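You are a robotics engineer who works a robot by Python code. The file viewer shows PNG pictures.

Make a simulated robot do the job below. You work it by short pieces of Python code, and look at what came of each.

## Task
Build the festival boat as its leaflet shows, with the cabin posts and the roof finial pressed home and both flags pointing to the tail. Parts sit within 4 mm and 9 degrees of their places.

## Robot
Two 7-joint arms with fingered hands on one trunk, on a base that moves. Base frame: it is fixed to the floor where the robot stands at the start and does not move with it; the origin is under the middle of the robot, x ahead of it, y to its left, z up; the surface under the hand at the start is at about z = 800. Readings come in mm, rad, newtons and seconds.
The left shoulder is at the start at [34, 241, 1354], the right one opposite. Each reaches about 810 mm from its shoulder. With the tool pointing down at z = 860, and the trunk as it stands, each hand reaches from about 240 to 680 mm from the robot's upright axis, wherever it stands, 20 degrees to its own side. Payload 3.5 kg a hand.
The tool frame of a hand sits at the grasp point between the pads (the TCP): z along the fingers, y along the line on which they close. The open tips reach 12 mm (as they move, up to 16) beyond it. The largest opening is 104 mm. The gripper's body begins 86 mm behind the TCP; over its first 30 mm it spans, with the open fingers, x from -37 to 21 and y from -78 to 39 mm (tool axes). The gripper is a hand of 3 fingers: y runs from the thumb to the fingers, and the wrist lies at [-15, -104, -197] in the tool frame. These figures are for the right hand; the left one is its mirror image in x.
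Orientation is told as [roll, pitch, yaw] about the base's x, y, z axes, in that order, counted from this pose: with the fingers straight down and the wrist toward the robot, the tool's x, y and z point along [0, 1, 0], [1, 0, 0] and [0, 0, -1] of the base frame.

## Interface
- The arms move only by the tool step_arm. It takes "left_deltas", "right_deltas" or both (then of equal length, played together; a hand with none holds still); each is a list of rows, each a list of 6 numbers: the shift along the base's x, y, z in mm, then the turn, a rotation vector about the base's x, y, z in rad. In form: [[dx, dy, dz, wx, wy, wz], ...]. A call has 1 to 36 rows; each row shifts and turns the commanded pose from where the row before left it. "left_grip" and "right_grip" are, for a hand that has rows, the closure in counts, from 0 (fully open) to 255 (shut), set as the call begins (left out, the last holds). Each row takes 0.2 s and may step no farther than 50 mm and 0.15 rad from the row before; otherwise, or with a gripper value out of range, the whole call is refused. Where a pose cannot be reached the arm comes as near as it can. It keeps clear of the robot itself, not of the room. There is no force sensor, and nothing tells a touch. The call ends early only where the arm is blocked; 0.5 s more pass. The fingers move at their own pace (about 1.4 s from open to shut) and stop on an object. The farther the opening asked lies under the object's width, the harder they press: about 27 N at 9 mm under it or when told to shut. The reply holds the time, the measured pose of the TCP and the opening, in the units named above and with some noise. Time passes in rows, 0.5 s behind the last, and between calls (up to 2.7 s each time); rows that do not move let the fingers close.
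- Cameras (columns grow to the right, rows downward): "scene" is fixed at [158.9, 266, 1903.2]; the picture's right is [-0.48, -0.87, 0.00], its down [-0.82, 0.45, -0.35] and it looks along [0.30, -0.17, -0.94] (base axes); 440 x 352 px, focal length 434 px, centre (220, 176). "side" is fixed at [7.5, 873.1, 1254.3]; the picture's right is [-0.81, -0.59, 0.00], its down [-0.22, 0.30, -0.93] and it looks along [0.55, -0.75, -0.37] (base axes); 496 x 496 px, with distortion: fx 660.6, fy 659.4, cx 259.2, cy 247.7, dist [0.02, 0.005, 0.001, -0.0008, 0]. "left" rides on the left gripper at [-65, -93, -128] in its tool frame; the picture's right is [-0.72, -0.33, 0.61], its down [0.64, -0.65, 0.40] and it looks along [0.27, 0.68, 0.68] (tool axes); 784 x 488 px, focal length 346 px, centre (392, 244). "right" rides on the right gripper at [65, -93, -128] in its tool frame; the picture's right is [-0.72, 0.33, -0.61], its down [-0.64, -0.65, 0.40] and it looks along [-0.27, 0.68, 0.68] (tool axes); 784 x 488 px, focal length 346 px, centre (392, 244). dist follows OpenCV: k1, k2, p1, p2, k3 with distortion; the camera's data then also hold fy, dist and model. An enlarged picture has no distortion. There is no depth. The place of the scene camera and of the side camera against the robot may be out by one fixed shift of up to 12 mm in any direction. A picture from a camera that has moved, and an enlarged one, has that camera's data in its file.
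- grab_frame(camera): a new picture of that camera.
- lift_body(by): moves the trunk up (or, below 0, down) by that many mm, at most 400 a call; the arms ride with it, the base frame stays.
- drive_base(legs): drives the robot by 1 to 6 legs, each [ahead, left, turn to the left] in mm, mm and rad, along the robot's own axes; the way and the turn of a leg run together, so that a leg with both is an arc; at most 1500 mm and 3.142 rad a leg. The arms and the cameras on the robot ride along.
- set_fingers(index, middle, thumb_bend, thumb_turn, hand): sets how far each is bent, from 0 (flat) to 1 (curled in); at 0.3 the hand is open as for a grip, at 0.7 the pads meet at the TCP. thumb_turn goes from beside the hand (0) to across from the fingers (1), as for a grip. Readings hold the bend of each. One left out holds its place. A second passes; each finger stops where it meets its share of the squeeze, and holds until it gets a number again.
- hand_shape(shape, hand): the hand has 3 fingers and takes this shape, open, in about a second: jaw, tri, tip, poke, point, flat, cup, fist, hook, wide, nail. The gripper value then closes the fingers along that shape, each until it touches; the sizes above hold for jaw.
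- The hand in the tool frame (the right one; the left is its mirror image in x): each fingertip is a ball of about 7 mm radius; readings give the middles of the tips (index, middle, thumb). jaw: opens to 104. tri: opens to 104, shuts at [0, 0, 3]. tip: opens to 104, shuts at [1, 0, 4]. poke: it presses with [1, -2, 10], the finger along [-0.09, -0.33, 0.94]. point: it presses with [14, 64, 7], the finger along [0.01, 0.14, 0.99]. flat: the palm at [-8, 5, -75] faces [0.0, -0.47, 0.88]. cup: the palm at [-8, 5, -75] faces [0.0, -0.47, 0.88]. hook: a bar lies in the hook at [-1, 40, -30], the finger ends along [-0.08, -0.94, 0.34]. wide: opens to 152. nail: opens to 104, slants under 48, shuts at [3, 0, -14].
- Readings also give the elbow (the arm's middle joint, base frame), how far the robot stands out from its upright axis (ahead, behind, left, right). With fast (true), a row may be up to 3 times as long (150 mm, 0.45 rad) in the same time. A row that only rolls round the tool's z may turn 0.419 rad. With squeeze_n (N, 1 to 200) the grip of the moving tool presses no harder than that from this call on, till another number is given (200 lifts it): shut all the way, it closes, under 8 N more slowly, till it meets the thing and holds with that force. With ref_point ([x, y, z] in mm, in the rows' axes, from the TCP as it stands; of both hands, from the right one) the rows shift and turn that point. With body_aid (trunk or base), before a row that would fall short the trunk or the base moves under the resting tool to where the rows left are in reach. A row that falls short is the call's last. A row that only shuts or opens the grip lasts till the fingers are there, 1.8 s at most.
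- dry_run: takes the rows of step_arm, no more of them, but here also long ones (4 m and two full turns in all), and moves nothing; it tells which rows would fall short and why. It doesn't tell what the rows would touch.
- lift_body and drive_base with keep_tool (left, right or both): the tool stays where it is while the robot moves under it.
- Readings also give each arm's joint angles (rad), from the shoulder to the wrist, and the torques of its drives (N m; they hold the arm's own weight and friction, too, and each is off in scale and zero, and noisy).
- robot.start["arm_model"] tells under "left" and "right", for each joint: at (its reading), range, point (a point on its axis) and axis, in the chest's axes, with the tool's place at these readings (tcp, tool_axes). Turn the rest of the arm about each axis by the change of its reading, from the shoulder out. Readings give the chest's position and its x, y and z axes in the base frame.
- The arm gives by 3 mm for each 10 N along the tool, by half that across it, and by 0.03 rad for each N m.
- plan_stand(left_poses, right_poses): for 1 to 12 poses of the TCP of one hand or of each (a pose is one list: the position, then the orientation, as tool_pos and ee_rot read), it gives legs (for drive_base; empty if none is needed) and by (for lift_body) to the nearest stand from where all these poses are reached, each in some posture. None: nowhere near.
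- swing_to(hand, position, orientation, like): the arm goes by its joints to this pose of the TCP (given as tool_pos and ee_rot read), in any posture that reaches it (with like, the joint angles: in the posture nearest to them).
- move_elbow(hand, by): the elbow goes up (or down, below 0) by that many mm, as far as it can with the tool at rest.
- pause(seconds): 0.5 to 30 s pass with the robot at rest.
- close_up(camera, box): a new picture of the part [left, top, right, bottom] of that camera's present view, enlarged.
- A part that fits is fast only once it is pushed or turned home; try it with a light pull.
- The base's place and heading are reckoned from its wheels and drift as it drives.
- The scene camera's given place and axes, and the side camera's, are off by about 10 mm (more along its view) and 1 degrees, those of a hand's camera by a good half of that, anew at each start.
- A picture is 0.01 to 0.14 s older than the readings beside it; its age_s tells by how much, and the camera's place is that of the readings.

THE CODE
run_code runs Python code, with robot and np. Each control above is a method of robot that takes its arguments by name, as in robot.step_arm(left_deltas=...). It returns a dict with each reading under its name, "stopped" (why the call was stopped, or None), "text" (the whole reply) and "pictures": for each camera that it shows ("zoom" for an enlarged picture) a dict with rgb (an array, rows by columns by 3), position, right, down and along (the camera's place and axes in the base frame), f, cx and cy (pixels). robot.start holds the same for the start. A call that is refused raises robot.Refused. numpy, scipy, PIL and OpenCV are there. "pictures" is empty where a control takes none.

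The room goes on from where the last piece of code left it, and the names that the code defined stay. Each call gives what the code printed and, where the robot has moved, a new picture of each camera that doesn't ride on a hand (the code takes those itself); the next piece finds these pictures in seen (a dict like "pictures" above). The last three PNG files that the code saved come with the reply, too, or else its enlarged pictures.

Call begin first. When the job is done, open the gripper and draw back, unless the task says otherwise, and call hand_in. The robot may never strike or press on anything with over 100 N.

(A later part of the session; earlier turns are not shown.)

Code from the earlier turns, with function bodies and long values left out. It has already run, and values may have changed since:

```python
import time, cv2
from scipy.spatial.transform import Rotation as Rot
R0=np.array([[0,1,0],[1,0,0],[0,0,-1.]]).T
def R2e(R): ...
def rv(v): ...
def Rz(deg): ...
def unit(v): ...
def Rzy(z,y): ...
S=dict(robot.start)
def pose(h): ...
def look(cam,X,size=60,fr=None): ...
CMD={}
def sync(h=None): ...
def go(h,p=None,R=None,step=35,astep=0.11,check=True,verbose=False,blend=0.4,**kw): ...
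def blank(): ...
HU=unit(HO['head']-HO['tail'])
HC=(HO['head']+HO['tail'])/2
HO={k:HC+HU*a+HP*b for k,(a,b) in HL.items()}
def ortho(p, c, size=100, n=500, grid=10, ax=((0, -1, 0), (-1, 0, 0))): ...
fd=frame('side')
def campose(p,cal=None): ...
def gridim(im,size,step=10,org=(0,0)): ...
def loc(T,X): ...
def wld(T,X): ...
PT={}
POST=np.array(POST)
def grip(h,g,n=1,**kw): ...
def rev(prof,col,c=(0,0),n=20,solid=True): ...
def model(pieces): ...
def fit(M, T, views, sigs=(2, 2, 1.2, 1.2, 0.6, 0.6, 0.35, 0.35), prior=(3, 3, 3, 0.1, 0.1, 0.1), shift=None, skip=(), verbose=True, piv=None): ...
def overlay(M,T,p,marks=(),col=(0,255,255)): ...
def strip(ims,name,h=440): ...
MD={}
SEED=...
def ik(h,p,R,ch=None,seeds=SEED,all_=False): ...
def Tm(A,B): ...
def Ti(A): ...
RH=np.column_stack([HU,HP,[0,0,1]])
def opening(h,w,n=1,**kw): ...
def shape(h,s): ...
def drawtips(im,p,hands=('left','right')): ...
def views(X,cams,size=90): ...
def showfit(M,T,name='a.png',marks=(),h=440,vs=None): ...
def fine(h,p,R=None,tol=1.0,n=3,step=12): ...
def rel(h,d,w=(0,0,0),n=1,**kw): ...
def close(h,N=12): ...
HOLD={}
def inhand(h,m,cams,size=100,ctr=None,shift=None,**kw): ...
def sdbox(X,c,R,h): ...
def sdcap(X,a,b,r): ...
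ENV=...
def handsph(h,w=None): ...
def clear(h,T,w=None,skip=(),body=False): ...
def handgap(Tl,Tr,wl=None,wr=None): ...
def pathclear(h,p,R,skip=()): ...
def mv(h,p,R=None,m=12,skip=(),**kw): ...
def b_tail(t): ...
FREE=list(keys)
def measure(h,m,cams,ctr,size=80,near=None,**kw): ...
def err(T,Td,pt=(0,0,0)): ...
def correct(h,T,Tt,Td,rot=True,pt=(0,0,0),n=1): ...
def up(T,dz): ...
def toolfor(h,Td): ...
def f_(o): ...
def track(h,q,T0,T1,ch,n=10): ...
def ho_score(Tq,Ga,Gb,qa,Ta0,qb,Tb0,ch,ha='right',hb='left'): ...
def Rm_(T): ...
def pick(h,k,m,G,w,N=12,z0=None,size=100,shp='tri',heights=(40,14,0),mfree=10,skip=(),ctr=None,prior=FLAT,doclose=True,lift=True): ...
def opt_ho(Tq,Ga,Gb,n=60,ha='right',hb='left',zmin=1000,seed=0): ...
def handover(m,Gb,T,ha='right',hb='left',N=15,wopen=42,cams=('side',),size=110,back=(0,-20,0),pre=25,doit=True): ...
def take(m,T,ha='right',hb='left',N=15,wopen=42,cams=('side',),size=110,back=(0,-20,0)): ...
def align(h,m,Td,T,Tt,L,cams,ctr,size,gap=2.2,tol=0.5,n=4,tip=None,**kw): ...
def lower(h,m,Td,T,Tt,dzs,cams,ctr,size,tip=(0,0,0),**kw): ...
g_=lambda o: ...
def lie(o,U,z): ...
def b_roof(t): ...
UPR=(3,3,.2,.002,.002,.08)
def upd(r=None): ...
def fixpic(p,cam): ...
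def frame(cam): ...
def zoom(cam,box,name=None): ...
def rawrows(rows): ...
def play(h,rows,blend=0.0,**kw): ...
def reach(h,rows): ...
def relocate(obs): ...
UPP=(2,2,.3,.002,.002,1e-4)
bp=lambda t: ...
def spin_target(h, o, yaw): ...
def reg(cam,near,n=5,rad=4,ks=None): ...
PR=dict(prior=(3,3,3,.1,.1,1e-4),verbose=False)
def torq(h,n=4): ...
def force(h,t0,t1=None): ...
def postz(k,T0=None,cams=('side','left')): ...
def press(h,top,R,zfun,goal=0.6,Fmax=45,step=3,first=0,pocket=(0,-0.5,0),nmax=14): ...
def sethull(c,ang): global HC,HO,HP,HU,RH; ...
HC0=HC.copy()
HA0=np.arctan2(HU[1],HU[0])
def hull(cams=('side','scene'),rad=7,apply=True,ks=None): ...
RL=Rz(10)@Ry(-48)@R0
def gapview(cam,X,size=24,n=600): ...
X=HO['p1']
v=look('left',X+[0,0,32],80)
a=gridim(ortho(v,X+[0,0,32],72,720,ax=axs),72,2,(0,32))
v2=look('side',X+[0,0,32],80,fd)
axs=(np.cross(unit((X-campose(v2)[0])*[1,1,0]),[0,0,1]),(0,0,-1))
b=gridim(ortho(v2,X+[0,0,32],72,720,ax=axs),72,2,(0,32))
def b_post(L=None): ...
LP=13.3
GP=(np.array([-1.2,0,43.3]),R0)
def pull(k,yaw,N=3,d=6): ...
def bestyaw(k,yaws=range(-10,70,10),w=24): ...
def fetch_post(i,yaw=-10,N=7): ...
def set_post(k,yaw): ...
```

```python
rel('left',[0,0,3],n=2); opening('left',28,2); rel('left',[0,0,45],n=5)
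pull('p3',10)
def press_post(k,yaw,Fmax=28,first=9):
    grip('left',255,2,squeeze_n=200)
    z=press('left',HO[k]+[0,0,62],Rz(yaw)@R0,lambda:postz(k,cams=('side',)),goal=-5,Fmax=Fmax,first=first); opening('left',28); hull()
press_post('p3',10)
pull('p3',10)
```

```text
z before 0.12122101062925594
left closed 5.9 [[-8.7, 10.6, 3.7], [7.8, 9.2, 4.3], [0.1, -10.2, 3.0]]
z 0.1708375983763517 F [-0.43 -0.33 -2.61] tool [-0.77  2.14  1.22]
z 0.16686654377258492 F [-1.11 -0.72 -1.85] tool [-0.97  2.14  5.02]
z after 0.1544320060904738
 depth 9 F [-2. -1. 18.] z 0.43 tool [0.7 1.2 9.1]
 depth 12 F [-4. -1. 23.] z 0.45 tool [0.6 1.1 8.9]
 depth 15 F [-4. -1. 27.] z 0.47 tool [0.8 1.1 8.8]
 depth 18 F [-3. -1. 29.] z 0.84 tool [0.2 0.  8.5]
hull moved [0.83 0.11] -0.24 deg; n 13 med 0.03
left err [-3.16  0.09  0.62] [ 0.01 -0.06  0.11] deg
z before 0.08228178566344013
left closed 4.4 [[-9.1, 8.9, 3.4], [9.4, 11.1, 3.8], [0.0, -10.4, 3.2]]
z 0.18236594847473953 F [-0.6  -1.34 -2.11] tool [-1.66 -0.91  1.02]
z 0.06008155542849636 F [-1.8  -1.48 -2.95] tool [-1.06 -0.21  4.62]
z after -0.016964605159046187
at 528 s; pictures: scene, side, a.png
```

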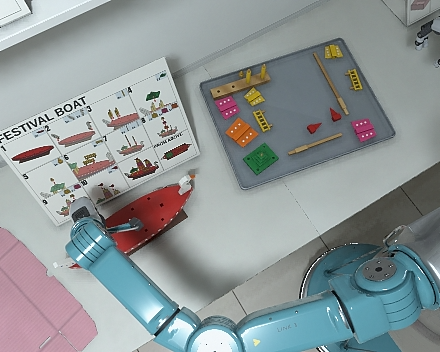

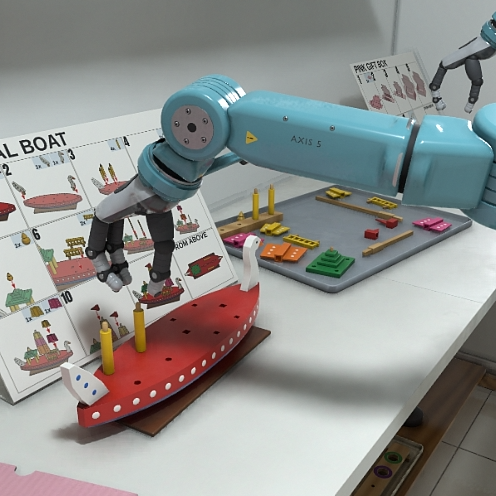

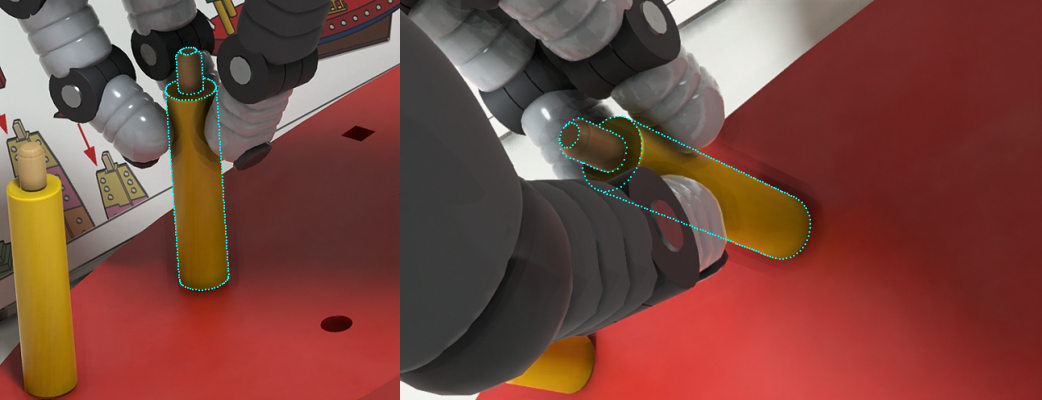

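```python
ENV['p3']=(lambda X:sdcap(X,HO['p3'],HO['p3']+[0,0,50],6)); ENV['p1']=(lambda X:sdcap(X,HO['p1'],HO['p1']+[0,0,50],6))
for k in['p1','p3']: ENV[k+'t']=(lambda X,k=k:sdcap(X,HO[k],HO[k]+[0,0,59],3))
GP=(np.array([-1.2,0,47.5]),R0)
bestyaw('p2',w=18); bestyaw('p4',w=18)
for i in(2,3): PT['post%d'%i][0][:2]+=[0.4,-2.0]
fetch_post(2)
ok=set_post('p2',8)
```

```text
[(-10, (1.6, 'p1t')), (0, (4.4, 'p1t')), (10, (5.3, 'p1t')), (20, (2.2, 'p1t')), (30, (-0.2, 'tail')), (40, (-2.2, 'tail')), (50, (-2.2, 'tail')), (60, (0.8, 'tail'))]
[(-10, (1.6, 'p3t')), (0, (4.4, 'p3t')), (10, (5.3, 'p3t')), (20, (2.2, 'p3t')), (30, (0.9, 'p3t')), (40, (2.1, 'p3t')), (50, (5.2, 'p3t')), (60, (9.1, 'p3'))]
left err [-1.63 -1.63  3.22] [-0.15 -0.21 -0.12] deg
 at 40 part seen off by [0.36 0.92 0.01] 0.0 deg; edges 159 / 170 tool [ 0.41  0.62 40.12]
 at 18 part seen off by [-0.6   0.99 -0.01] 0.0 deg; edges 159 / 170 tool [ 0.11  1.42 18.12]
 at 0 part seen off by [-0.64 -0.43  0.04] 0.0 deg; edges 166 / 170 tool [ 0.11  1.42 -0.28]
left closed 4.7 [[-9.1, 5.4, 3.6], [9.0, 8.9, 4.5], [0.1, -11.5, 1.9]]
fit: d [-0.21  1.6  -0.79] [-0.46  1.88 -0.  ] shift [ 0.    0.   -1.11 -0.57] [(119, 0.07), (171, 0.14)] sd [0.34 0.26 0.51 0.17 0.19 0.01]
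[-1.42  0.14 47.93] [0.03 0.   1.  ] [[-8.7, 5.4, 3.6], [9.0, 8.9, 4.5], [0.3, -11.8, 2.6]]
   part err (bow,port,up) [ 0.51  0.54 29.19] deg [ 2.15 -1.09  0.28]
   part err (bow,port,up) [-4.5  -0.06 16.65] deg [-1.01  1.99 -0.18]
   part err (bow,port,up) [-0.28  0.69 15.39] deg [ 0.02  0.3  -0.2 ]
   part err (bow,port,up) [ 0.58 -0.57 15.56] deg [ 0.17  0.11 -0.11]
   part err (bow,port,up) [ 0.87 -0.59 15.29] deg [ 0.12  0.12 -0.16]
False
at 558 s; pictures: scene, side, a.png
```

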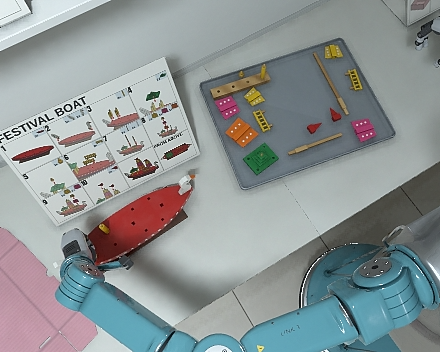

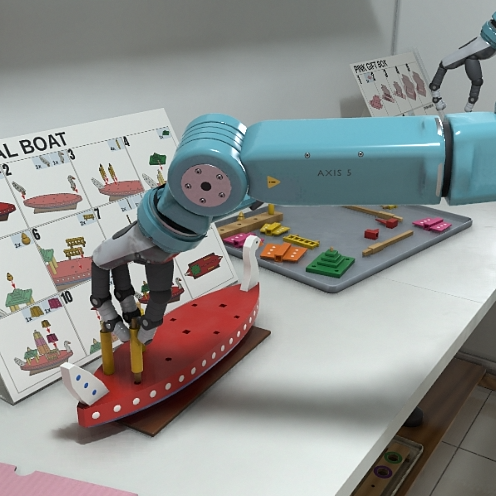

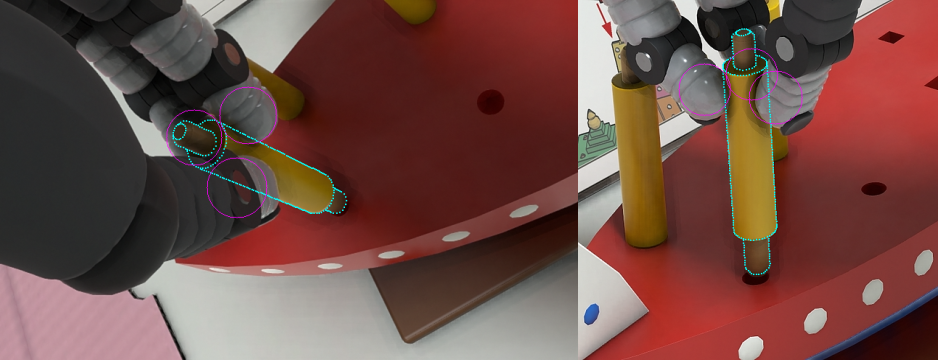

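```python
cams=['left','side']; k='p2'
T,Tt=measure('left','post',cams,[0,0,15],100,**PR); Td=spin_target('left',HO[k],8)
T,Tt,ok=align('left','post',Td,T,Tt,LP,cams,[0,0,15],100,n=6,**PR)
if ok: T,Tt,ok=lower('left','post',Td,T,Tt,[LP-5,3,-3],cams,[0,0,22],100,tip=[0,0,-LP],**PR)
showfit(MD['post'],T,h=360); print(ok)
def finish_post(k,yaw):
    rel('left',[0,0,3],n=2); opening('left',19,2); rel('left',[0,0,40],n=6)
    press_post(k,yaw,Fmax=18,first=6)
    ENV[k]=(lambda X,k=k:sdcap(X,HO[k],HO[k]+[0,0,50],6)); ENV[k+'t']=(lambda X,k=k:sdcap(X,HO[k],HO[k]+[0,0,59],3))
    print('z',postz(k))
if ok: finish_post('p2',8)
```

```text
part err (bow,port,up) [-0.37 -0.98 15.1 ] deg [-1.16  0.87 -0.06]
   part err (bow,port,up) [-1.91  0.4  16.46] deg [0.02 0.56 0.43]
   part err (bow,port,up) [ 0.88 -0.1  15.13] deg [0.05 0.51 0.5 ]
   part err (bow,port,up) [-0.09  0.26 15.79] deg [0.02 0.56 0.29]
   part err (bow,port,up) [ 0.48 -0.46  7.55] deg [ 0.45 -0.25  0.29]
   part err (bow,port,up) [0.44 0.01 3.43] deg [-0.3   0.35  0.25]
   part err (bow,port,up) [ 0.47 -0.08  0.05] deg [-0.75 -0.46  0.31]
True
 depth 6 F [ 3. -0.  4.] z -0.47 tool [ 0.1 -0.1  4.2]
 depth 9 F [5. 1. 6.] z -0.53 tool [0.9 0.3 4.1]
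 depth 12 F [ 2. -0.  5.] z -0.04 tool [ 0.4  0.8 -1. ]
 depth 15 F [-1. -5. -0.] z -0.29 tool [-2.3 -2.6 -7.2]
 depth 18 F [ 1. -4.  2.] z -0.31 tool [-0.6 -1.7 -8. ]
 depth 21 F [-0. -5.  7.] z -0.33 tool [-1.7  0.  -8.1]
 depth 24 F [ 0. -4. 10.] z -0.31 tool [-1.6  0.  -8.5]
 depth 27 F [ 1. -3. 14.] z -0.36 tool [ -0.9  -1.1 -10.2]
 depth 30 F [-1. -2. 18.] z -0.33 tool [ -0.5  -0.8 -10.6]
hull moved [-0.2   0.63] -0.03 deg; n 14 med 0.03
z 0.13268792531357576
at 601 s; pictures: scene, side, a.png
```

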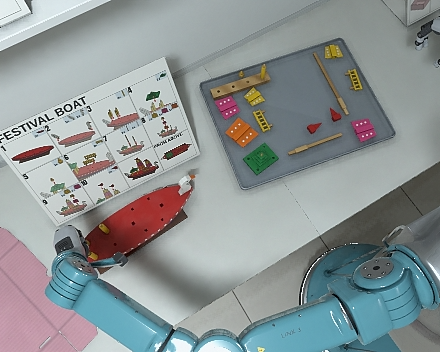

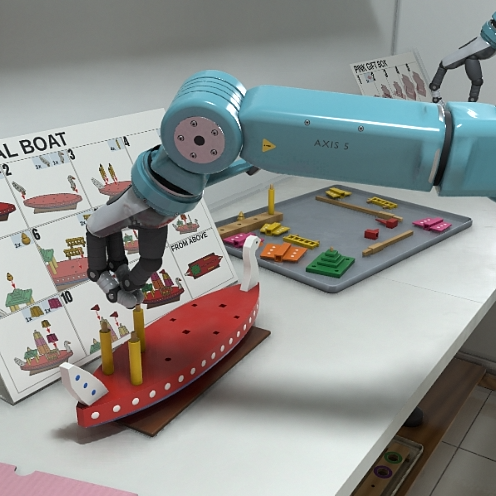

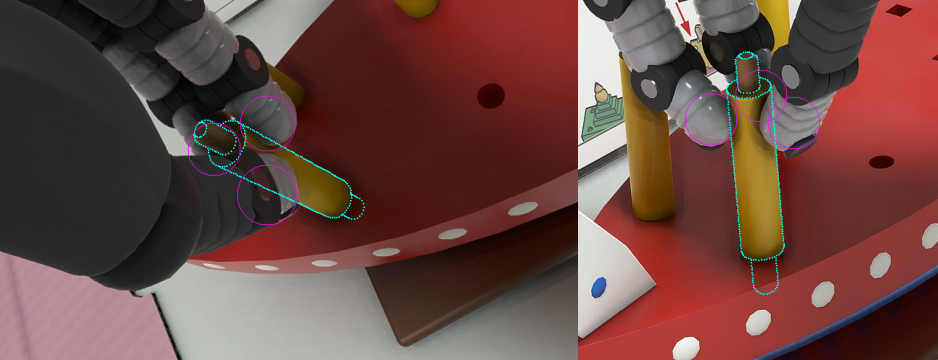

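```python
def pull(k,yaw,N=3,d=6,w=20):
    R=Rz(yaw)@R0; p=HO[k]+Rz(yaw)@(GP[0]-[0,0,2]); opening('left',w)
    mv('left',p+[0,0,45],R,m=3); fine('left',p+[0,0,28],R,tol=0.8); fine('left',p,R); print('z before',round(postz(k),2)); close('left',N); t0=torq('left',3)
    for i in range(2):
        rel('left',[0,0,d/2],n=3); print('z',round(postz(k),2),'F',force('left',t0,torq('left',2)),'tool',pose('left')[0]-p)
    rel('left',[0,0,-d],n=4); opening('left',w,2); rel('left',[0,0,45],n=5); print('z after',round(postz(k),2))
pull('p2',8); hull()
fetch_post(3,-15)
ok=set_post('p4',8)
```

```text
left err [ 1.99 -0.18 11.62] [ 0.06 -0.86  0.22] deg
left err [ 2.19 -0.38 11.12] [ 0.37 -1.34  0.5 ] deg
left err [-0.21 -1.18 11.72] [ 0.08 -1.38  0.33] deg
STOPPED: stopped in row 1 (left hand): the arm was blocked; the commanded pose is now the measured one
[]
left err [ 3.9   3.41 12.22] [-0.69 -1.26  0.21] deg
Traceback (most recent call last):
  File "code73", line 8, in <module>
    pull('p2',8); hull()
    ~~~~^^^^^^^^
  File "code73", line 4, in pull
    mv('left',p+[0,0,45],R,m=3); fine('left',p+[0,0,28],R,tol=0.8); fine('left',p,R); print('z before',round(postz(k),2)); close('left',N); t0=torq('left',3)
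                                                                    ~~~~^^^^^^^^^^^^
  File "code32", line 8, in fine
    CMD[h][0]=CMD[h][0]+0.5*(q-CMD[h][0]); go(h,p,R,blend=0.3,check=False)
                                           ~~^^^^^^^^^^^^^^^^^^^^^^^^^^^^^
  File "code16", line 24, in go
    if r['stopped']: raise RuntimeError(r['stopped'])
                     ^^^^^^^^^^^^^^^^^^^^^^^^^^^^^^^^
RuntimeError: stopped in row 1 (left hand): the arm was blocked; the commanded pose is now the measured one
at 618 s; pictures: scene, side
```

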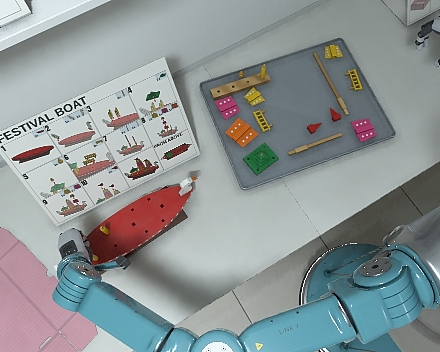

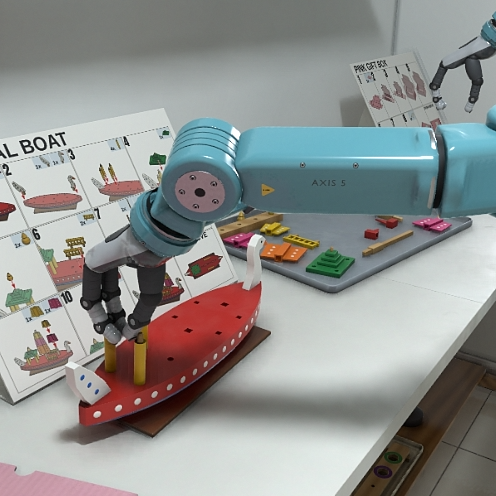

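```python
print(S['left_gripper_width'],S['left_fingertips'],S['left_bend'],S['left_joint torques'],pose('left')[0]-HO['p2'])
V=views(HO['p2']+[0,0,55],['side','left'],90)
sync('left'); rel('left',[0,0,15],n=4); rel('left',[0,0,30],n=3); print(S['left_gripper_width'],S['left_fingertips'])
hull(rad=10); print(HC-HC0,np.degrees(np.arctan2(HU[1],HU[0])-HA0))
V+=views(HO['p2']+[0,0,55],['side'],150)
strip([v['rgb'] for v in V],'a.png',420)
```

```text
7.0 [[-8.9, 25.9, 7.4], [9.5, 7.9, 2.3], [-2.1, 7.3, -4.4]] [0.53, 0.7, 0.76, 1.0] [2.5, 9.69, 2.65, 0.08, -0.2, -0.69, -0.06] [ 2.71  3.24 57.72]
12.2 [[-7.8, 13.3, 3.6], [9.1, 12.9, 3.7], [0.0, -13.9, 3.0]]
hull moved [-16.54   2.71] 7.0 deg; n 6 med 0.02
[-15.28   3.8    0.  ] 6.397519925813383
at 621 s; pictures: scene, side, a.png
```

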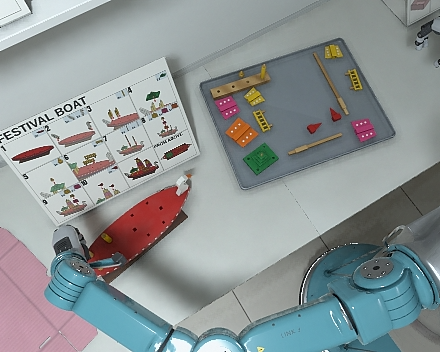

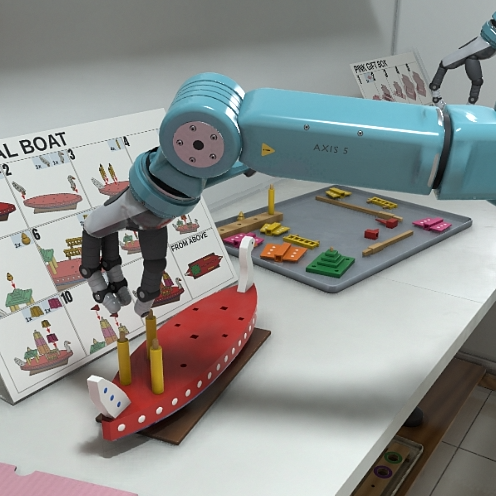

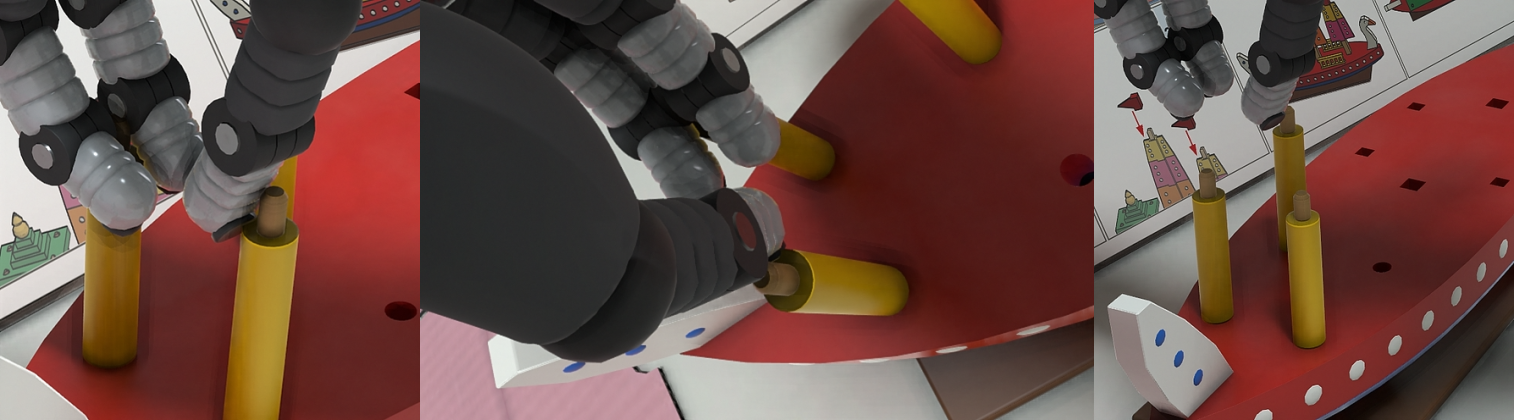

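```python
def fine(h,p,R=None,tol=1.0,n=3,step=12):
    p=np.array(p,float); R=CMD[h][1] if R is None else R
    go(h,p,R,step=step,blend=0.0,check=False)
    for i in range(n):
        q,Q=pose(h); a=Rot.from_matrix(Q@R.T).magnitude(); e=np.linalg.norm(q-p)
        if e>4.5: raise RuntimeError('hand is held back by %s'%(q-p))
        if e<tol and a<0.012: break
        CMD[h][0]=CMD[h][0]+0.65*(q-CMD[h][0]); CMD[h][1]=rv(0.65*Rot.from_matrix(Q@CMD[h][1].T).as_rotvec())@CMD[h][1]; go(h,p,R,blend=0.0,check=False)
mv('left',pose('left')[0]+[0,0,50],m=0)
for w in [20,40,20,28,20,0,28,20,19]:
    opening('left',w); a=S['left_gripper_width']; play('left',[[0]*6]*3); print(w,a,S['left_gripper_width'],np.array(S['left_fingertips'])[:,1],S['time_s'])
```

```text
left err [-1.2  0.  -4.6] [0.2  0.2  0.06] deg
20 18.1 17.9 [ 17.7  16.9 -18. ] 623.4
40 38.1 38.1 [ 26.3  28.  -28.2] 625.1
20 20.4 20.2 [ 17.2  17.1 -17.3] 627.2
28 27.5 27.5 [ 20.8  21.1 -21.8] 628.5
20 20.2 20.2 [ 17.3  17.5 -17.8] 630.6
0 0.0 0.0 [-0.6  1.7  1. ] 633.0
28 28.6 28.7 [ 21.3  20.8 -22. ] 635.3
20 19.8 19.8 [ 17.5  17.8 -18.4] 637.2
19 19.3 19.2 [ 17.5  17.2 -17.4] 638.3
at 638 s; pictures: scene, side
```

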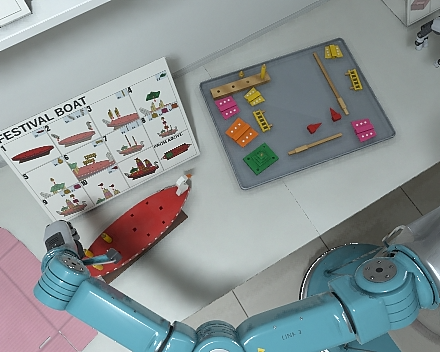

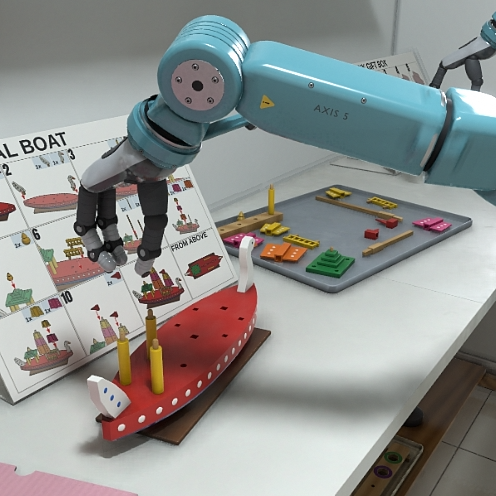

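```python
mv('left',[430,380,1010],Rz(35)@R0)
ims=[]
for w in [0,20,60]:
    opening('left',w,3); Tt=pose('left'); v=look('side',wld(Tt,[0,0,-40]),150,fd)
    c=wld(Tt,[6,0,-40]); im=ortho(v,c,140,560,ax=(-Tt[1][:,1],Tt[1][:,2]))
    C,r=handsph('left',w)
    for X,rr in zip(wld(Tt,C),r):
        o=campose(v)[0]; d=X-o; n=Tt[1][:,0]; Y=o+d*((c-o)@n)/(d@n); u=loc((c,Tt[1]),Y); cv2.circle(im,(int(280-u[1]*4),int(280+u[2]*4)),int(rr*4),(255,0,255),1)
    ims.append(gridim(im,140,10,(0,40)))
print(loc(Tt,campose(v)[0])); strip(ims,'a.png',560); opening('left',20)
```

```text
left err [-0.69 -2.01 -2.68] [ 0.27 -0.09  0.09] deg
[ 649.23  -70.07 -240.85]
at 647 s; pictures: scene, side, a.png
```

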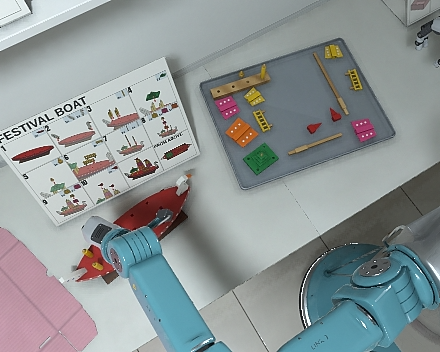

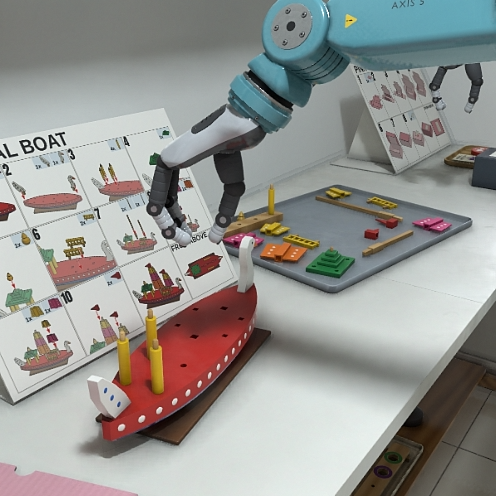

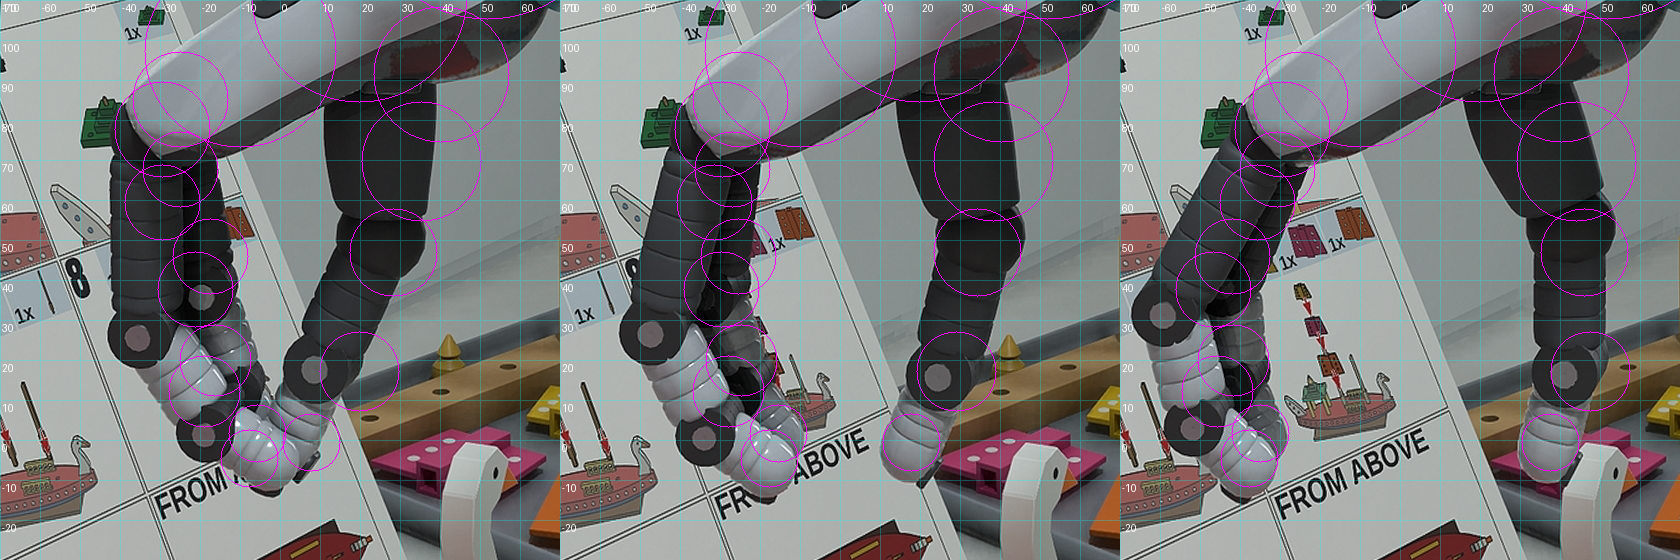

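```python
def handsph(h,w=None):
    w=S[h+'_gripper_width'] if w is None else w; a=max(w/2+7.3,5); pm=47.5+(0.26*(w-20) if w>20 else 0.55*(w-20)); pi_=33+0.4*(w-20); dm=a+15-0.03*(w-20)
    L=[(-8.5,a,4,7.6),(-12,dm,-6,8.3),(-14.5,(dm+pm)/2,-19,7.8),(-17,pm,-33,9.5),(-17,(pm+33)/2,-55,9.5),(-17,33,-78,12),
       (8.5,a,4,7.6),(10,a+8,-14,8.3),(11,(a+8+pi_)/2,-26,8),(12,pi_,-39,9.5),(12,(pi_+26)/2,-60,9.5),(12,26,-82,12),
       (0,-a,3,7.8),(0,-a-8+0.08*(w-20),-18,10),(0,-29-0.3*(w-20),-33,9.5),(0,-33-0.23*(w-20),-48,11.5),(0,-28-0.15*(w-20),-73,17),(0,-32,-95,19),(-5,10,-97,24),(-8,-20,-112,27),(-10,-52,-138,32),(-13,-75,-165,45),(-15,-104,-197,58),(65,-97,-133,27),(35,-90,-155,15)]
    L=np.array(L,float)
    if h=='left': L[:,0]*=-1
    return L[:,:3],L[:,3]
hull(); 
def bestyaw(k,yaws=range(-60,110,10),w=20):
    o=[]
    for y in yaws:
        T=(HO[k]+Rz(y)@GP[0],Rz(y)@R0); c=clear('left',T,w,skip=(k,k+'t')); r=ik('left',*T,seeds=SEED[:2]); o.append((y,c[0],c[1],r and r[0]))
    print(o)
bestyaw('p2'); bestyaw('p4')
for k in['p1','p2','p3']: print(k,round(postz(k),2),postz.T[0]-HO[k],postz.T[1][:,2])
V=views(HO['tail']+[0,10,25],['side','left'],90); V[1]['D']=reg('left',HO['tail']); err(fit(MD['tail'],(HO['tail'],RH),V,skip=('wood',),verbose=False),(HO['tail'],RH))
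V=views(HO['head']+[0,0,35],['side','left'],110); V[1]['D']=reg('left',HO['head']); err(fit(MD['swan'],(HO['head'],RH),V,skip=('wood',),verbose=False),(HO['head'],RH)); blank()
```

```text
hull moved [ 0.09 -0.02] -0.06 deg; n 9 med 0.01
[(-60, 13.7, 'tail', None), (-50, 13.0, 'p1', None), (-40, 7.3, 'p1', None), (-30, 1.6, 'p1', None), (-20, -3.5, 'p1', 0.59), (-10, -6.7, 'p1', 0.78), (0, -5.3, 'p1', 0.81), (10, -0.7, 'p1', 0.85), (20, 3.6, 'tail', 0.86), (30, -1.8, 'tail', 0.83), (40, -6.0, 'tail', 0.81), (50, -9.5, 'tail', 0.84), (60, -6.9, 'tail', 0.89), (70, -1.3, 'tail', 0.86), (80, 2.1, 'tail', 0.68), (90, -0.3, 'tail', 0.53), (100, -1.3, 'tail', 0.41)]
[(-60, 16.5, 'p3', None), (-50, 13.0, 'p3', 0.26), (-40, 7.3, 'p3', 0.5), (-30, 1.6, 'p3', 0.71), (-20, -3.5, 'p3', 0.71), (-10, -6.7, 'p3', 0.78), (0, -5.3, 'p3', 0.85), (10, -0.7, 'p3', 0.84), (20, 4.8, 'p3', 0.81), (30, 3.2, 'p3t', 0.79), (40, 3.0, 'p3t', 0.81), (50, 4.9, 'p3t', 0.85), (60, 8.3, 'p3', 0.86), (70, 8.0, 'p2t', 0.72), (80, 5.0, 'p2t', 0.55), (90, 5.9, 'p2t', 0.41), (100, 10.4, 'p2t', 0.4)]
p1 0.17 [-0.01 -0.08  0.17] [0. 0. 1.]
p2 0.31 [-0.06 -0.15  0.31] [-0.  0.  1.]
p3 0.12 [-0.23 -0.16  0.12] [0. 0. 1.]
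   part err (bow,port,up) [ 3.08  2.49 -2.47] deg [ 0.41 -1.3  -0.52]
Traceback (most recent call last):
  File "code77", line 19, in <module>
    V=views(HO['head']+[0,0,35],['side','left'],110); V[1]['D']=reg('left',HO['head']); err(fit(MD['swan'],(HO['head'],RH),V,skip=('wood',),verbose=False),(HO['head'],RH)); blank()
                                                      ~~~~^^^^^
TypeError: 'NoneType' object does not support item assignment
at 647 s; pictures: 2196_zoom.png, 2197_zoom.png, 2198_zoom.png
```

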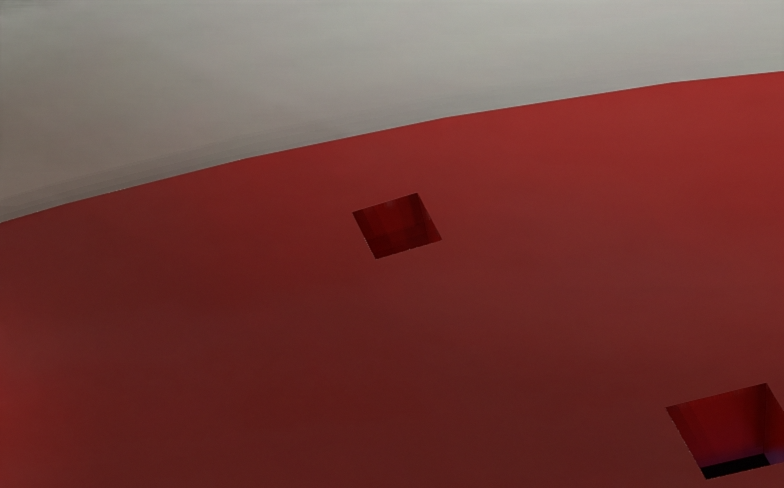

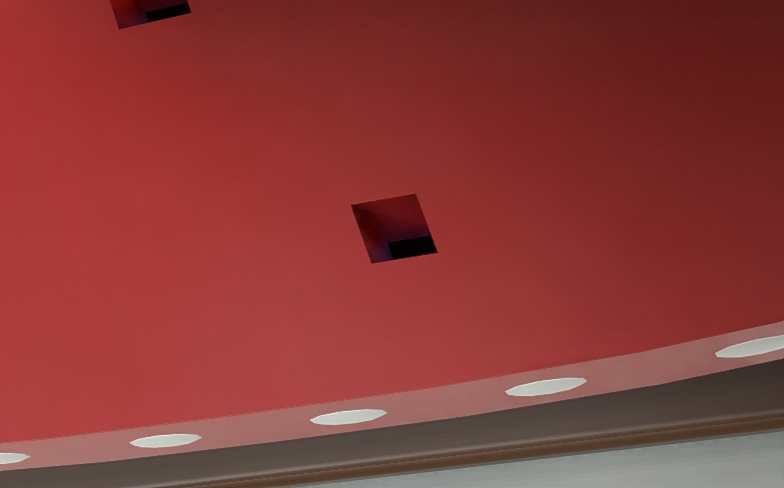

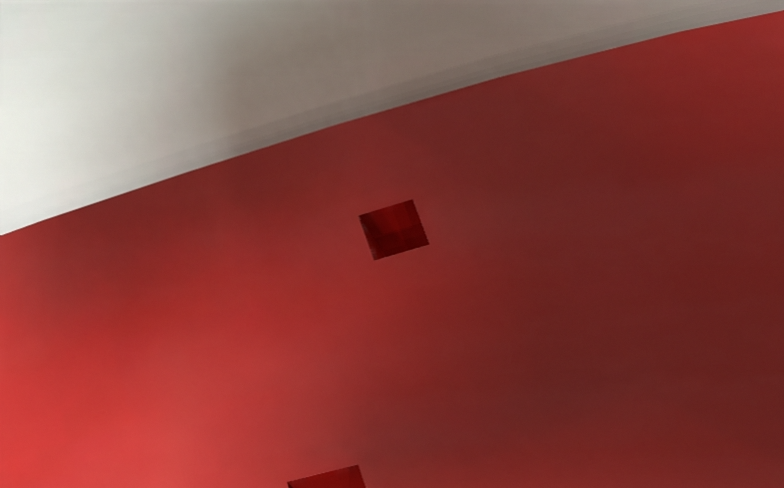

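```python
_hs=handsph
def handsph(h,w=None):
    C,r=_hs(h,w)
    if S[h+'_shape'] in('tip','nail'):
        s=-1 if h=='left' else 1; C=C.copy()
        C[6:10,0]-=s*np.array([8.5,7.5,6.5,5]); C[:4]=np.array([(-9*s,-4,-46),(-12*s,9,-33),(-15*s,22,-32),(-17*s,34,-33)])
    return C,r
def check(m,Td,cams=('side','scene'),size=100,skip=('wood',),**kw):
    c=wld(Td,MD[m]['A'].mean(0)); V=[v for v in views(c,cams,size) if v is not None]
    for v in V:
        if v['cam'] in('left','right'): v['D']=reg(v['cam'],c)
    T=fit(MD[m],Td,V,skip=skip,verbose=False,shift=[0.1]*len(V),**kw); err(T,Td); return T
check('tail',(HO['tail'],RH)); check('swan',(HO['head'],RH))
shape('left','tip'); opening('left',20,3); print(S['left_fingertips']); bestyaw('p2',range(0,60,10))
GP0=GP; GP=(np.array([0,0,49.5]),R0)
pull('p2',30,N=3); GP=GP0; hull(); blank()
```

```text
part err (bow,port,up) [-0.5  -0.11  0.53] deg [ 0.4  -1.3   0.12]
   part err (bow,port,up) [0.36 0.03 0.31] deg [0.17 0.53 0.38]
[[-0.3, 16.4, 4.0], [8.3, -5.0, -47.7], [0.2, -18.3, 2.7]]
[(0, 7.7, 'p1t', 0.81), (10, 5.4, 'p1t', 0.85), (20, 4.7, 'p1t', 0.86), (30, 5.7, 'p1t', 0.83), (40, 8.2, 'p1', 0.81), (50, 7.3, 'tail', 0.84)]
z before 0.12
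left closed 7.3 [[-1.1, 11.9, 4.8], [8.7, -3.9, -53.0], [-0.2, -12.0, 3.3]]
z 0.1 F [-0.42 -0.47 -3.49] tool [0.31 2.   1.72]
z 0.15 F [-0.57 -1.05 -3.49] tool [-0.5  -0.59  4.22]
z after 0.21
hull moved [-0.02  0.01] 0.01 deg; n 12 med 0.02
at 666 s; pictures: scene, side, a.png
```

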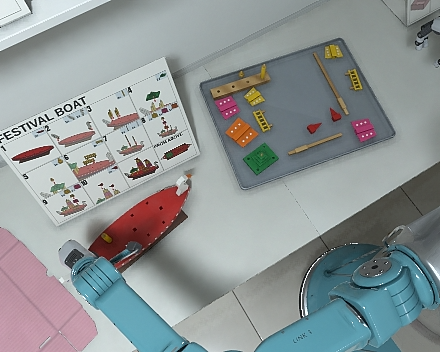

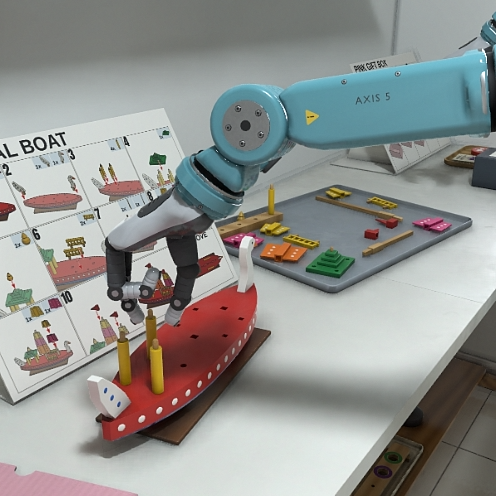

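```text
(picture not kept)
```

```python
mv('left',pose('left')[0]+[0,0,70],m=3); shape('left','tri')
fetch_post(3,-15)
def set_post(k,yaw):
    mv('left',[620,20,1020],Rz(0)@R0); Td=spin_target('left',HO[k],yaw)
    mv('left',*toolfor('left',up(Td,140))); mv('left',*toolfor('left',up(Td,LP+18)),step=20,m=4)
    FREE.remove(k); cams=['left','side']
    T,Tt=measure('left','post',cams,[0,0,15],100,**PR); Td=spin_target('left',HO[k],yaw); err(T,Td,[0,0,-LP])
    print(clear('left',toolfor('left',Td),20))
    T,Tt,ok=align('left','post',Td,T,Tt,LP,cams,[0,0,15],100,n=6,**PR)
    if ok: T,Tt,ok=lower('left','post',Td,T,Tt,[LP-5,3,-2],cams,[0,0,22],100,tip=[0,0,-LP],**PR)
    showfit(MD['post'],T,h=360); print(ok); return ok
ok=set_post('p4',63)
```

```text
left err [-0.82 -1.32  3.42] [ 0.12 -0.1   0.07] deg
 at 40 part seen off by [0.64 0.24 0.07] 0.0 deg; edges 170 / 170 tool [-0.23 -0.28 39.62]
left err [ 2.38 -1.84  1.32] [-0.15  0.1   0.18] deg
 at 18 part seen off by [-1.51  1.16  0.01] 0.0 deg; edges 168 / 170 tool [ 0.17  1.02 17.62]
 at 0 part seen off by [-0.44 -0.01  0.07] 0.0 deg; edges 165 / 168 tool [-0.83  0.12 -0.58]
left closed 3.6 [[-9.0, 8.6, 4.0], [9.1, 8.0, 4.5], [-1.1, -8.7, 2.6]]
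fit: d [ 1.76 -0.89  0.21] [ 1.6   0.62 -0.  ] shift [ 0.  -0.  -0.6 -0.3] [(131, 0.09), (163, 0.14)] sd [0.36 0.26 0.53 0.17 0.21 0.01]
[-3.64  1.59 46.56] [ 0.   -0.03  1.  ] [[-9.0, 8.6, 4.0], [9.1, 8.0, 4.5], [-1.2, -9.7, 3.0]]
left err [-1.36 -1.71 -2.68] [ 0.23 -0.06  0.02] deg
reg left ['m1', 'r3'] [-0.09  0.26  0.44] [-0.2   0.19 -2.42] rms 0.02
   part err (bow,port,up) [ 2.59 -0.23 32.16] deg [ 0.26 -1.11 -0.11]
(9.4, 'p3', (-10, 25, -14))
reg left ['r3', 'r1'] [ 0.23 -0.28 -0.16] [-0.01 -0.09  0.46] rms 0.0
   part err (bow,port,up) [ 1.38  0.09 16.06] deg [-0.1  -0.06  0.06]
reg left ['r3', 'r1'] [ 0.29 -0.23  0.22] [-0.13 -0.06 -0.44] rms 0.0
   part err (bow,port,up) [ 0.64 -0.42 15.71] deg [-0.09 -0.19  0.01]
reg left ['r3', 'r1'] [-0.62 -0.82 -1.61] [ 0.17  0.81 -1.77] rms 0.01
   part err (bow,port,up) [-0.82 -0.42 15.83] deg [-0.07 -0.2  -0.07]
reg left ['r3', 'r1'] [-0.88  0.68 -0.1 ] [0.21 0.21 0.23] rms 0.0
   part err (bow,port,up) [-1.21  0.76 16.27] deg [ 0.   -0.17  0.05]
reg left ['r3', 'r1'] [-0.07  0.87 -0.71] [0.42 0.12 0.86] rms 0.0
   part err (bow,port,up) [-0.21 -1.39 14.15] deg [-0.16  0.07  0.08]
reg left ['r3', 'r1'] [-1.4  -0.93 -0.97] [ 0.03  0.54 -0.04] rms 0.0
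   part err (bow,port,up) [ 0.73  0.07 16.32] deg [-0.06  0.02  0.03]
reg left ['m1', 'r1'] [ 1.    0.42 -3.25] [0.83 0.28 2.07] rms 0.03
   part err (bow,port,up) [0.58 0.6  7.57] deg [-0.35 -0.06  0.15]
reg left ['m1', 'r1'] [-0.86  0.08 -1.77] [0.33 0.09 1.79] rms 0.02
   part err (bow,port,up) [0.75 0.37 2.72] deg [ 0.07 -0.84  0.14]
reg left ['m1', 'r1'] [-1.46  0.89 -1.69] [ 0.41 -0.03  2.4 ] rms 0.02
   part err (bow,port,up) [ 0.51  0.23 -0.68] deg [ 0.   -0.05 -0.06]
True
at 704 s; pictures: scene, side, a.png
```

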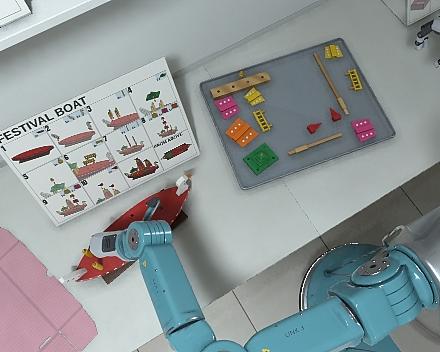

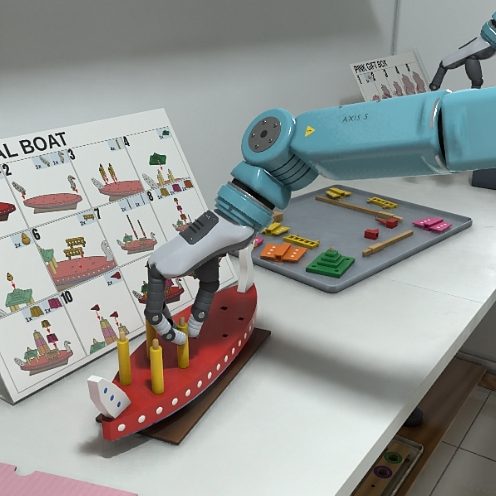

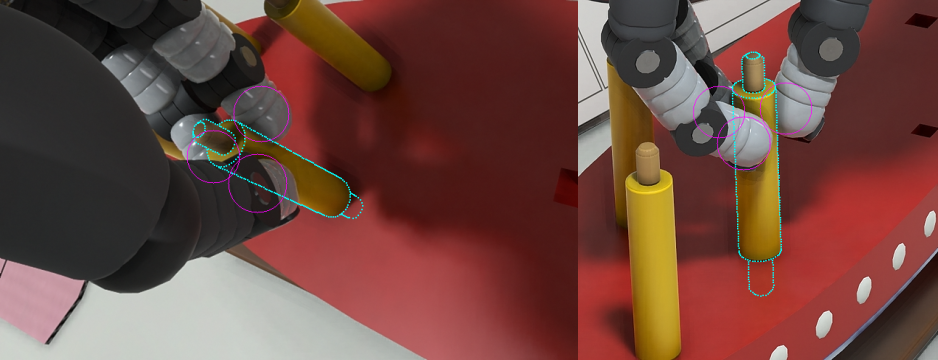

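```python
rel('left',[0,0,2],n=2); t0=torq('left',3); close('left',20)
for i in range(4):
    rel('left',[0,0,-3],n=2); F=force('left',t0); print(F.round(0),pose('left')[0]-HO['p4'])
    if F[2]>12: break
rel('left',[0,0,3*(i+1)-1],n=4); opening('left',20,2); rel('left',[0,0,45],n=6); hull()
ENV['p4']=(lambda X:sdcap(X,HO['p4'],HO['p4']+[0,0,50],6)); ENV['p4t']=(lambda X:sdcap(X,HO['p4'],HO['p4']+[0,0,59],3))
pull('p4',63); hull(); blank()
```

```text
left closed 3.2 [[-8.1, 7.9, 4.1], [9.1, 8.0, 4.5], [0.4, -8.7, 3.2]]
[-3. -1.  4.] [-2.04 -0.88 44.92]
[-3. -2.  9.] [-2.14 -0.48 44.62]
[-1. -2. 12.] [-2.24  0.12 44.82]
[-2. -3. 16.] [-2.04  0.42 44.52]
hull moved [-0.02  0.02] 0.02 deg; n 6 med 0.01
reg left ['m1', 'r1'] [-0.86 -0.01 -3.4 ] [0.77 0.73 1.19] rms 0.02
z before -0.27
left closed 2.8 [[-8.9, 9.9, 4.1], [9.2, 10.4, 3.4], [-0.3, -9.2, 3.2]]
reg left ['r3', 'r1'] [-0.14  0.51 -1.66] [ 0.35  1.21 -4.54] rms 0.02
z 0.2 F [-0.56 -1.07 -3.68] tool [-0.25  0.08  2.12]
reg left ['m1', 'r1'] [ 0.9   0.54 -3.79] [1.02 0.64 1.47] rms 0.03
z -0.33 F [-1.09  0.21 -3.54] tool [-0.46 -0.62  5.12]
reg left ['r3', 'r1'] [-0.5  -0.66 -1.06] [ 0.15 -0.06  3.46] rms 0.02
z after 0.23
hull moved [ 0.02 -0.04] -0.01 deg; n 6 med 0.02
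at 731 s; pictures: scene, side, a.png
```

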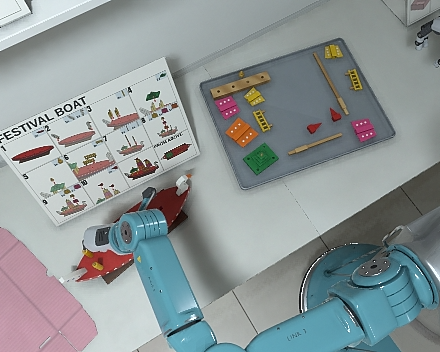

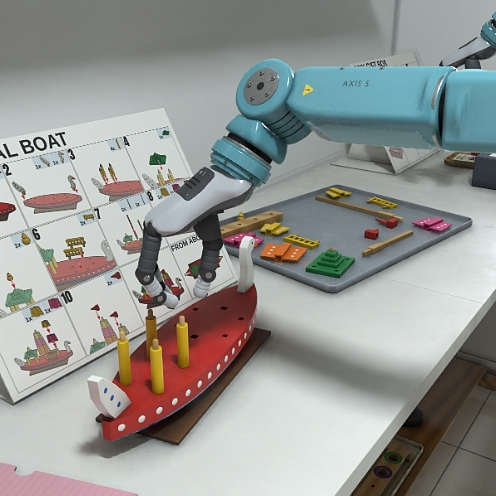

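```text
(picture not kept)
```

```python
from scipy.spatial import cKDTree
def cloud(M,sp=1.5):
    P=[]
    for a,b,c in M['tris']:
        n=int(max(np.linalg.norm(b-a),np.linalg.norm(c-a),np.linalg.norm(c-b))/sp)+1; u,v=np.meshgrid(np.linspace(0,1,n+1),np.linspace(0,1,n+1)); k=u+v<=1.0001
        P.append(a+u[k][:,None]*(b-a)+v[k][:,None]*(c-a))
    P=np.vstack(P); return cKDTree(np.unique((P*1.5).round()/1.5,axis=0))
KD={}
def envpart(k,m,getT=None):
    if m not in KD: KD[m]=cloud(MD[m])
    ENV[k]=lambda X,k=k,m=m:KD[m].query(loc(getT() if getT else PT[k],X))[0]
PM={'orange':'orange','pink1':'pink','pink2':'pink','yel1':'yellow','yel2':'yellow','rail1':'rail','rail2':'rail','mastS':'mastS','mastL':'mastL','flagA':'flag','flagB':'flag','roof':'roof'}
for k,m in PM.items(): envpart(k,m)
RIM=np.array([[793,-2],[733,-448],[389,-401],[450,46]],float)
for i in range(4): ENV['rim%d'%i]=(lambda X,a=RIM[i],b=RIM[(i+1)%4]:sdcap(X,np.r_[a,813],np.r_[b,813],4))
hu=unit(POST[3]-POST[0]); ENV['holder']=lambda X:sdbox(X,np.r_[POST[:,:2].mean(0)+[-1,0],812],np.column_stack([hu,np.cross([0,0,1],hu),[0,0,1]]),np.array([88,14,8.]))
for k,m in[('tail','tail'),('swan','swan')]: envpart(k,m,(lambda k=k:(HO['head' if k=='swan' else k],RH)))
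GR=(np.array([0,-1,11.6]),Rzy([0,0,-1],[0,1,0])); Tp=Tm(PT['roof'],GR); print(R2e(Tp[1]),clear('left',Tp,70,skip=('roof','table')))
mv('left',pose('left')[0]+[0,0,80],m=3); mv('left',[480,150,1030],Rz(10)@R0)
pick('left','roof','roof',GR,71,N=12,size=100,heights=(45,16,0),skip=('roof',),prior=UPR)
del ENV['roof']
T=inhand('left','roof',['left','side'],100); print(Ti(HOLD['left'])); strip([pick.ims[-1]]+[drawtips(overlay(MD['roof'],T,v),v) for v in fit.views],'a.png',360)
```

```text
[0.   0.   0.17] (1.1, 'orange', (12, 56, -6))
 at 45 part seen off by [-1.08  0.07 -0.07] 0.1 deg; edges 644 / 964 tool [-0.38  0.1  44.95]
 at 16 part seen off by [0.79 0.64 0.06] 0.0 deg; edges 614 / 938 tool [-0.18  0.   15.45]
 at 0 part seen off by [-0.65  1.13  0.07] 0.1 deg; edges 576 / 933 tool [ 0.72 -0.1   0.65]
left closed 54.6 [[-8.6, 34.9, 4.6], [9.0, 34.9, 3.7], [0.4, -34.8, 3.4]]
w 54.2
fit: d [-0.09  0.48  0.76] [ 0.31 -2.83  0.17] shift [ 0.    0.   -0.89  0.41] [(561, 0.14), (682, 0.19)] sd [0.11 0.19 0.27 0.14 0.17 0.16]
(array([ 1.3 , -0.37, 11.36]), array([[-1.  ,  0.01, -0.05],
       [ 0.01,  1.  , -0.  ],
       [ 0.05, -0.  , -1.  ]]))
at 748 s; pictures: scene, side, a.png
```

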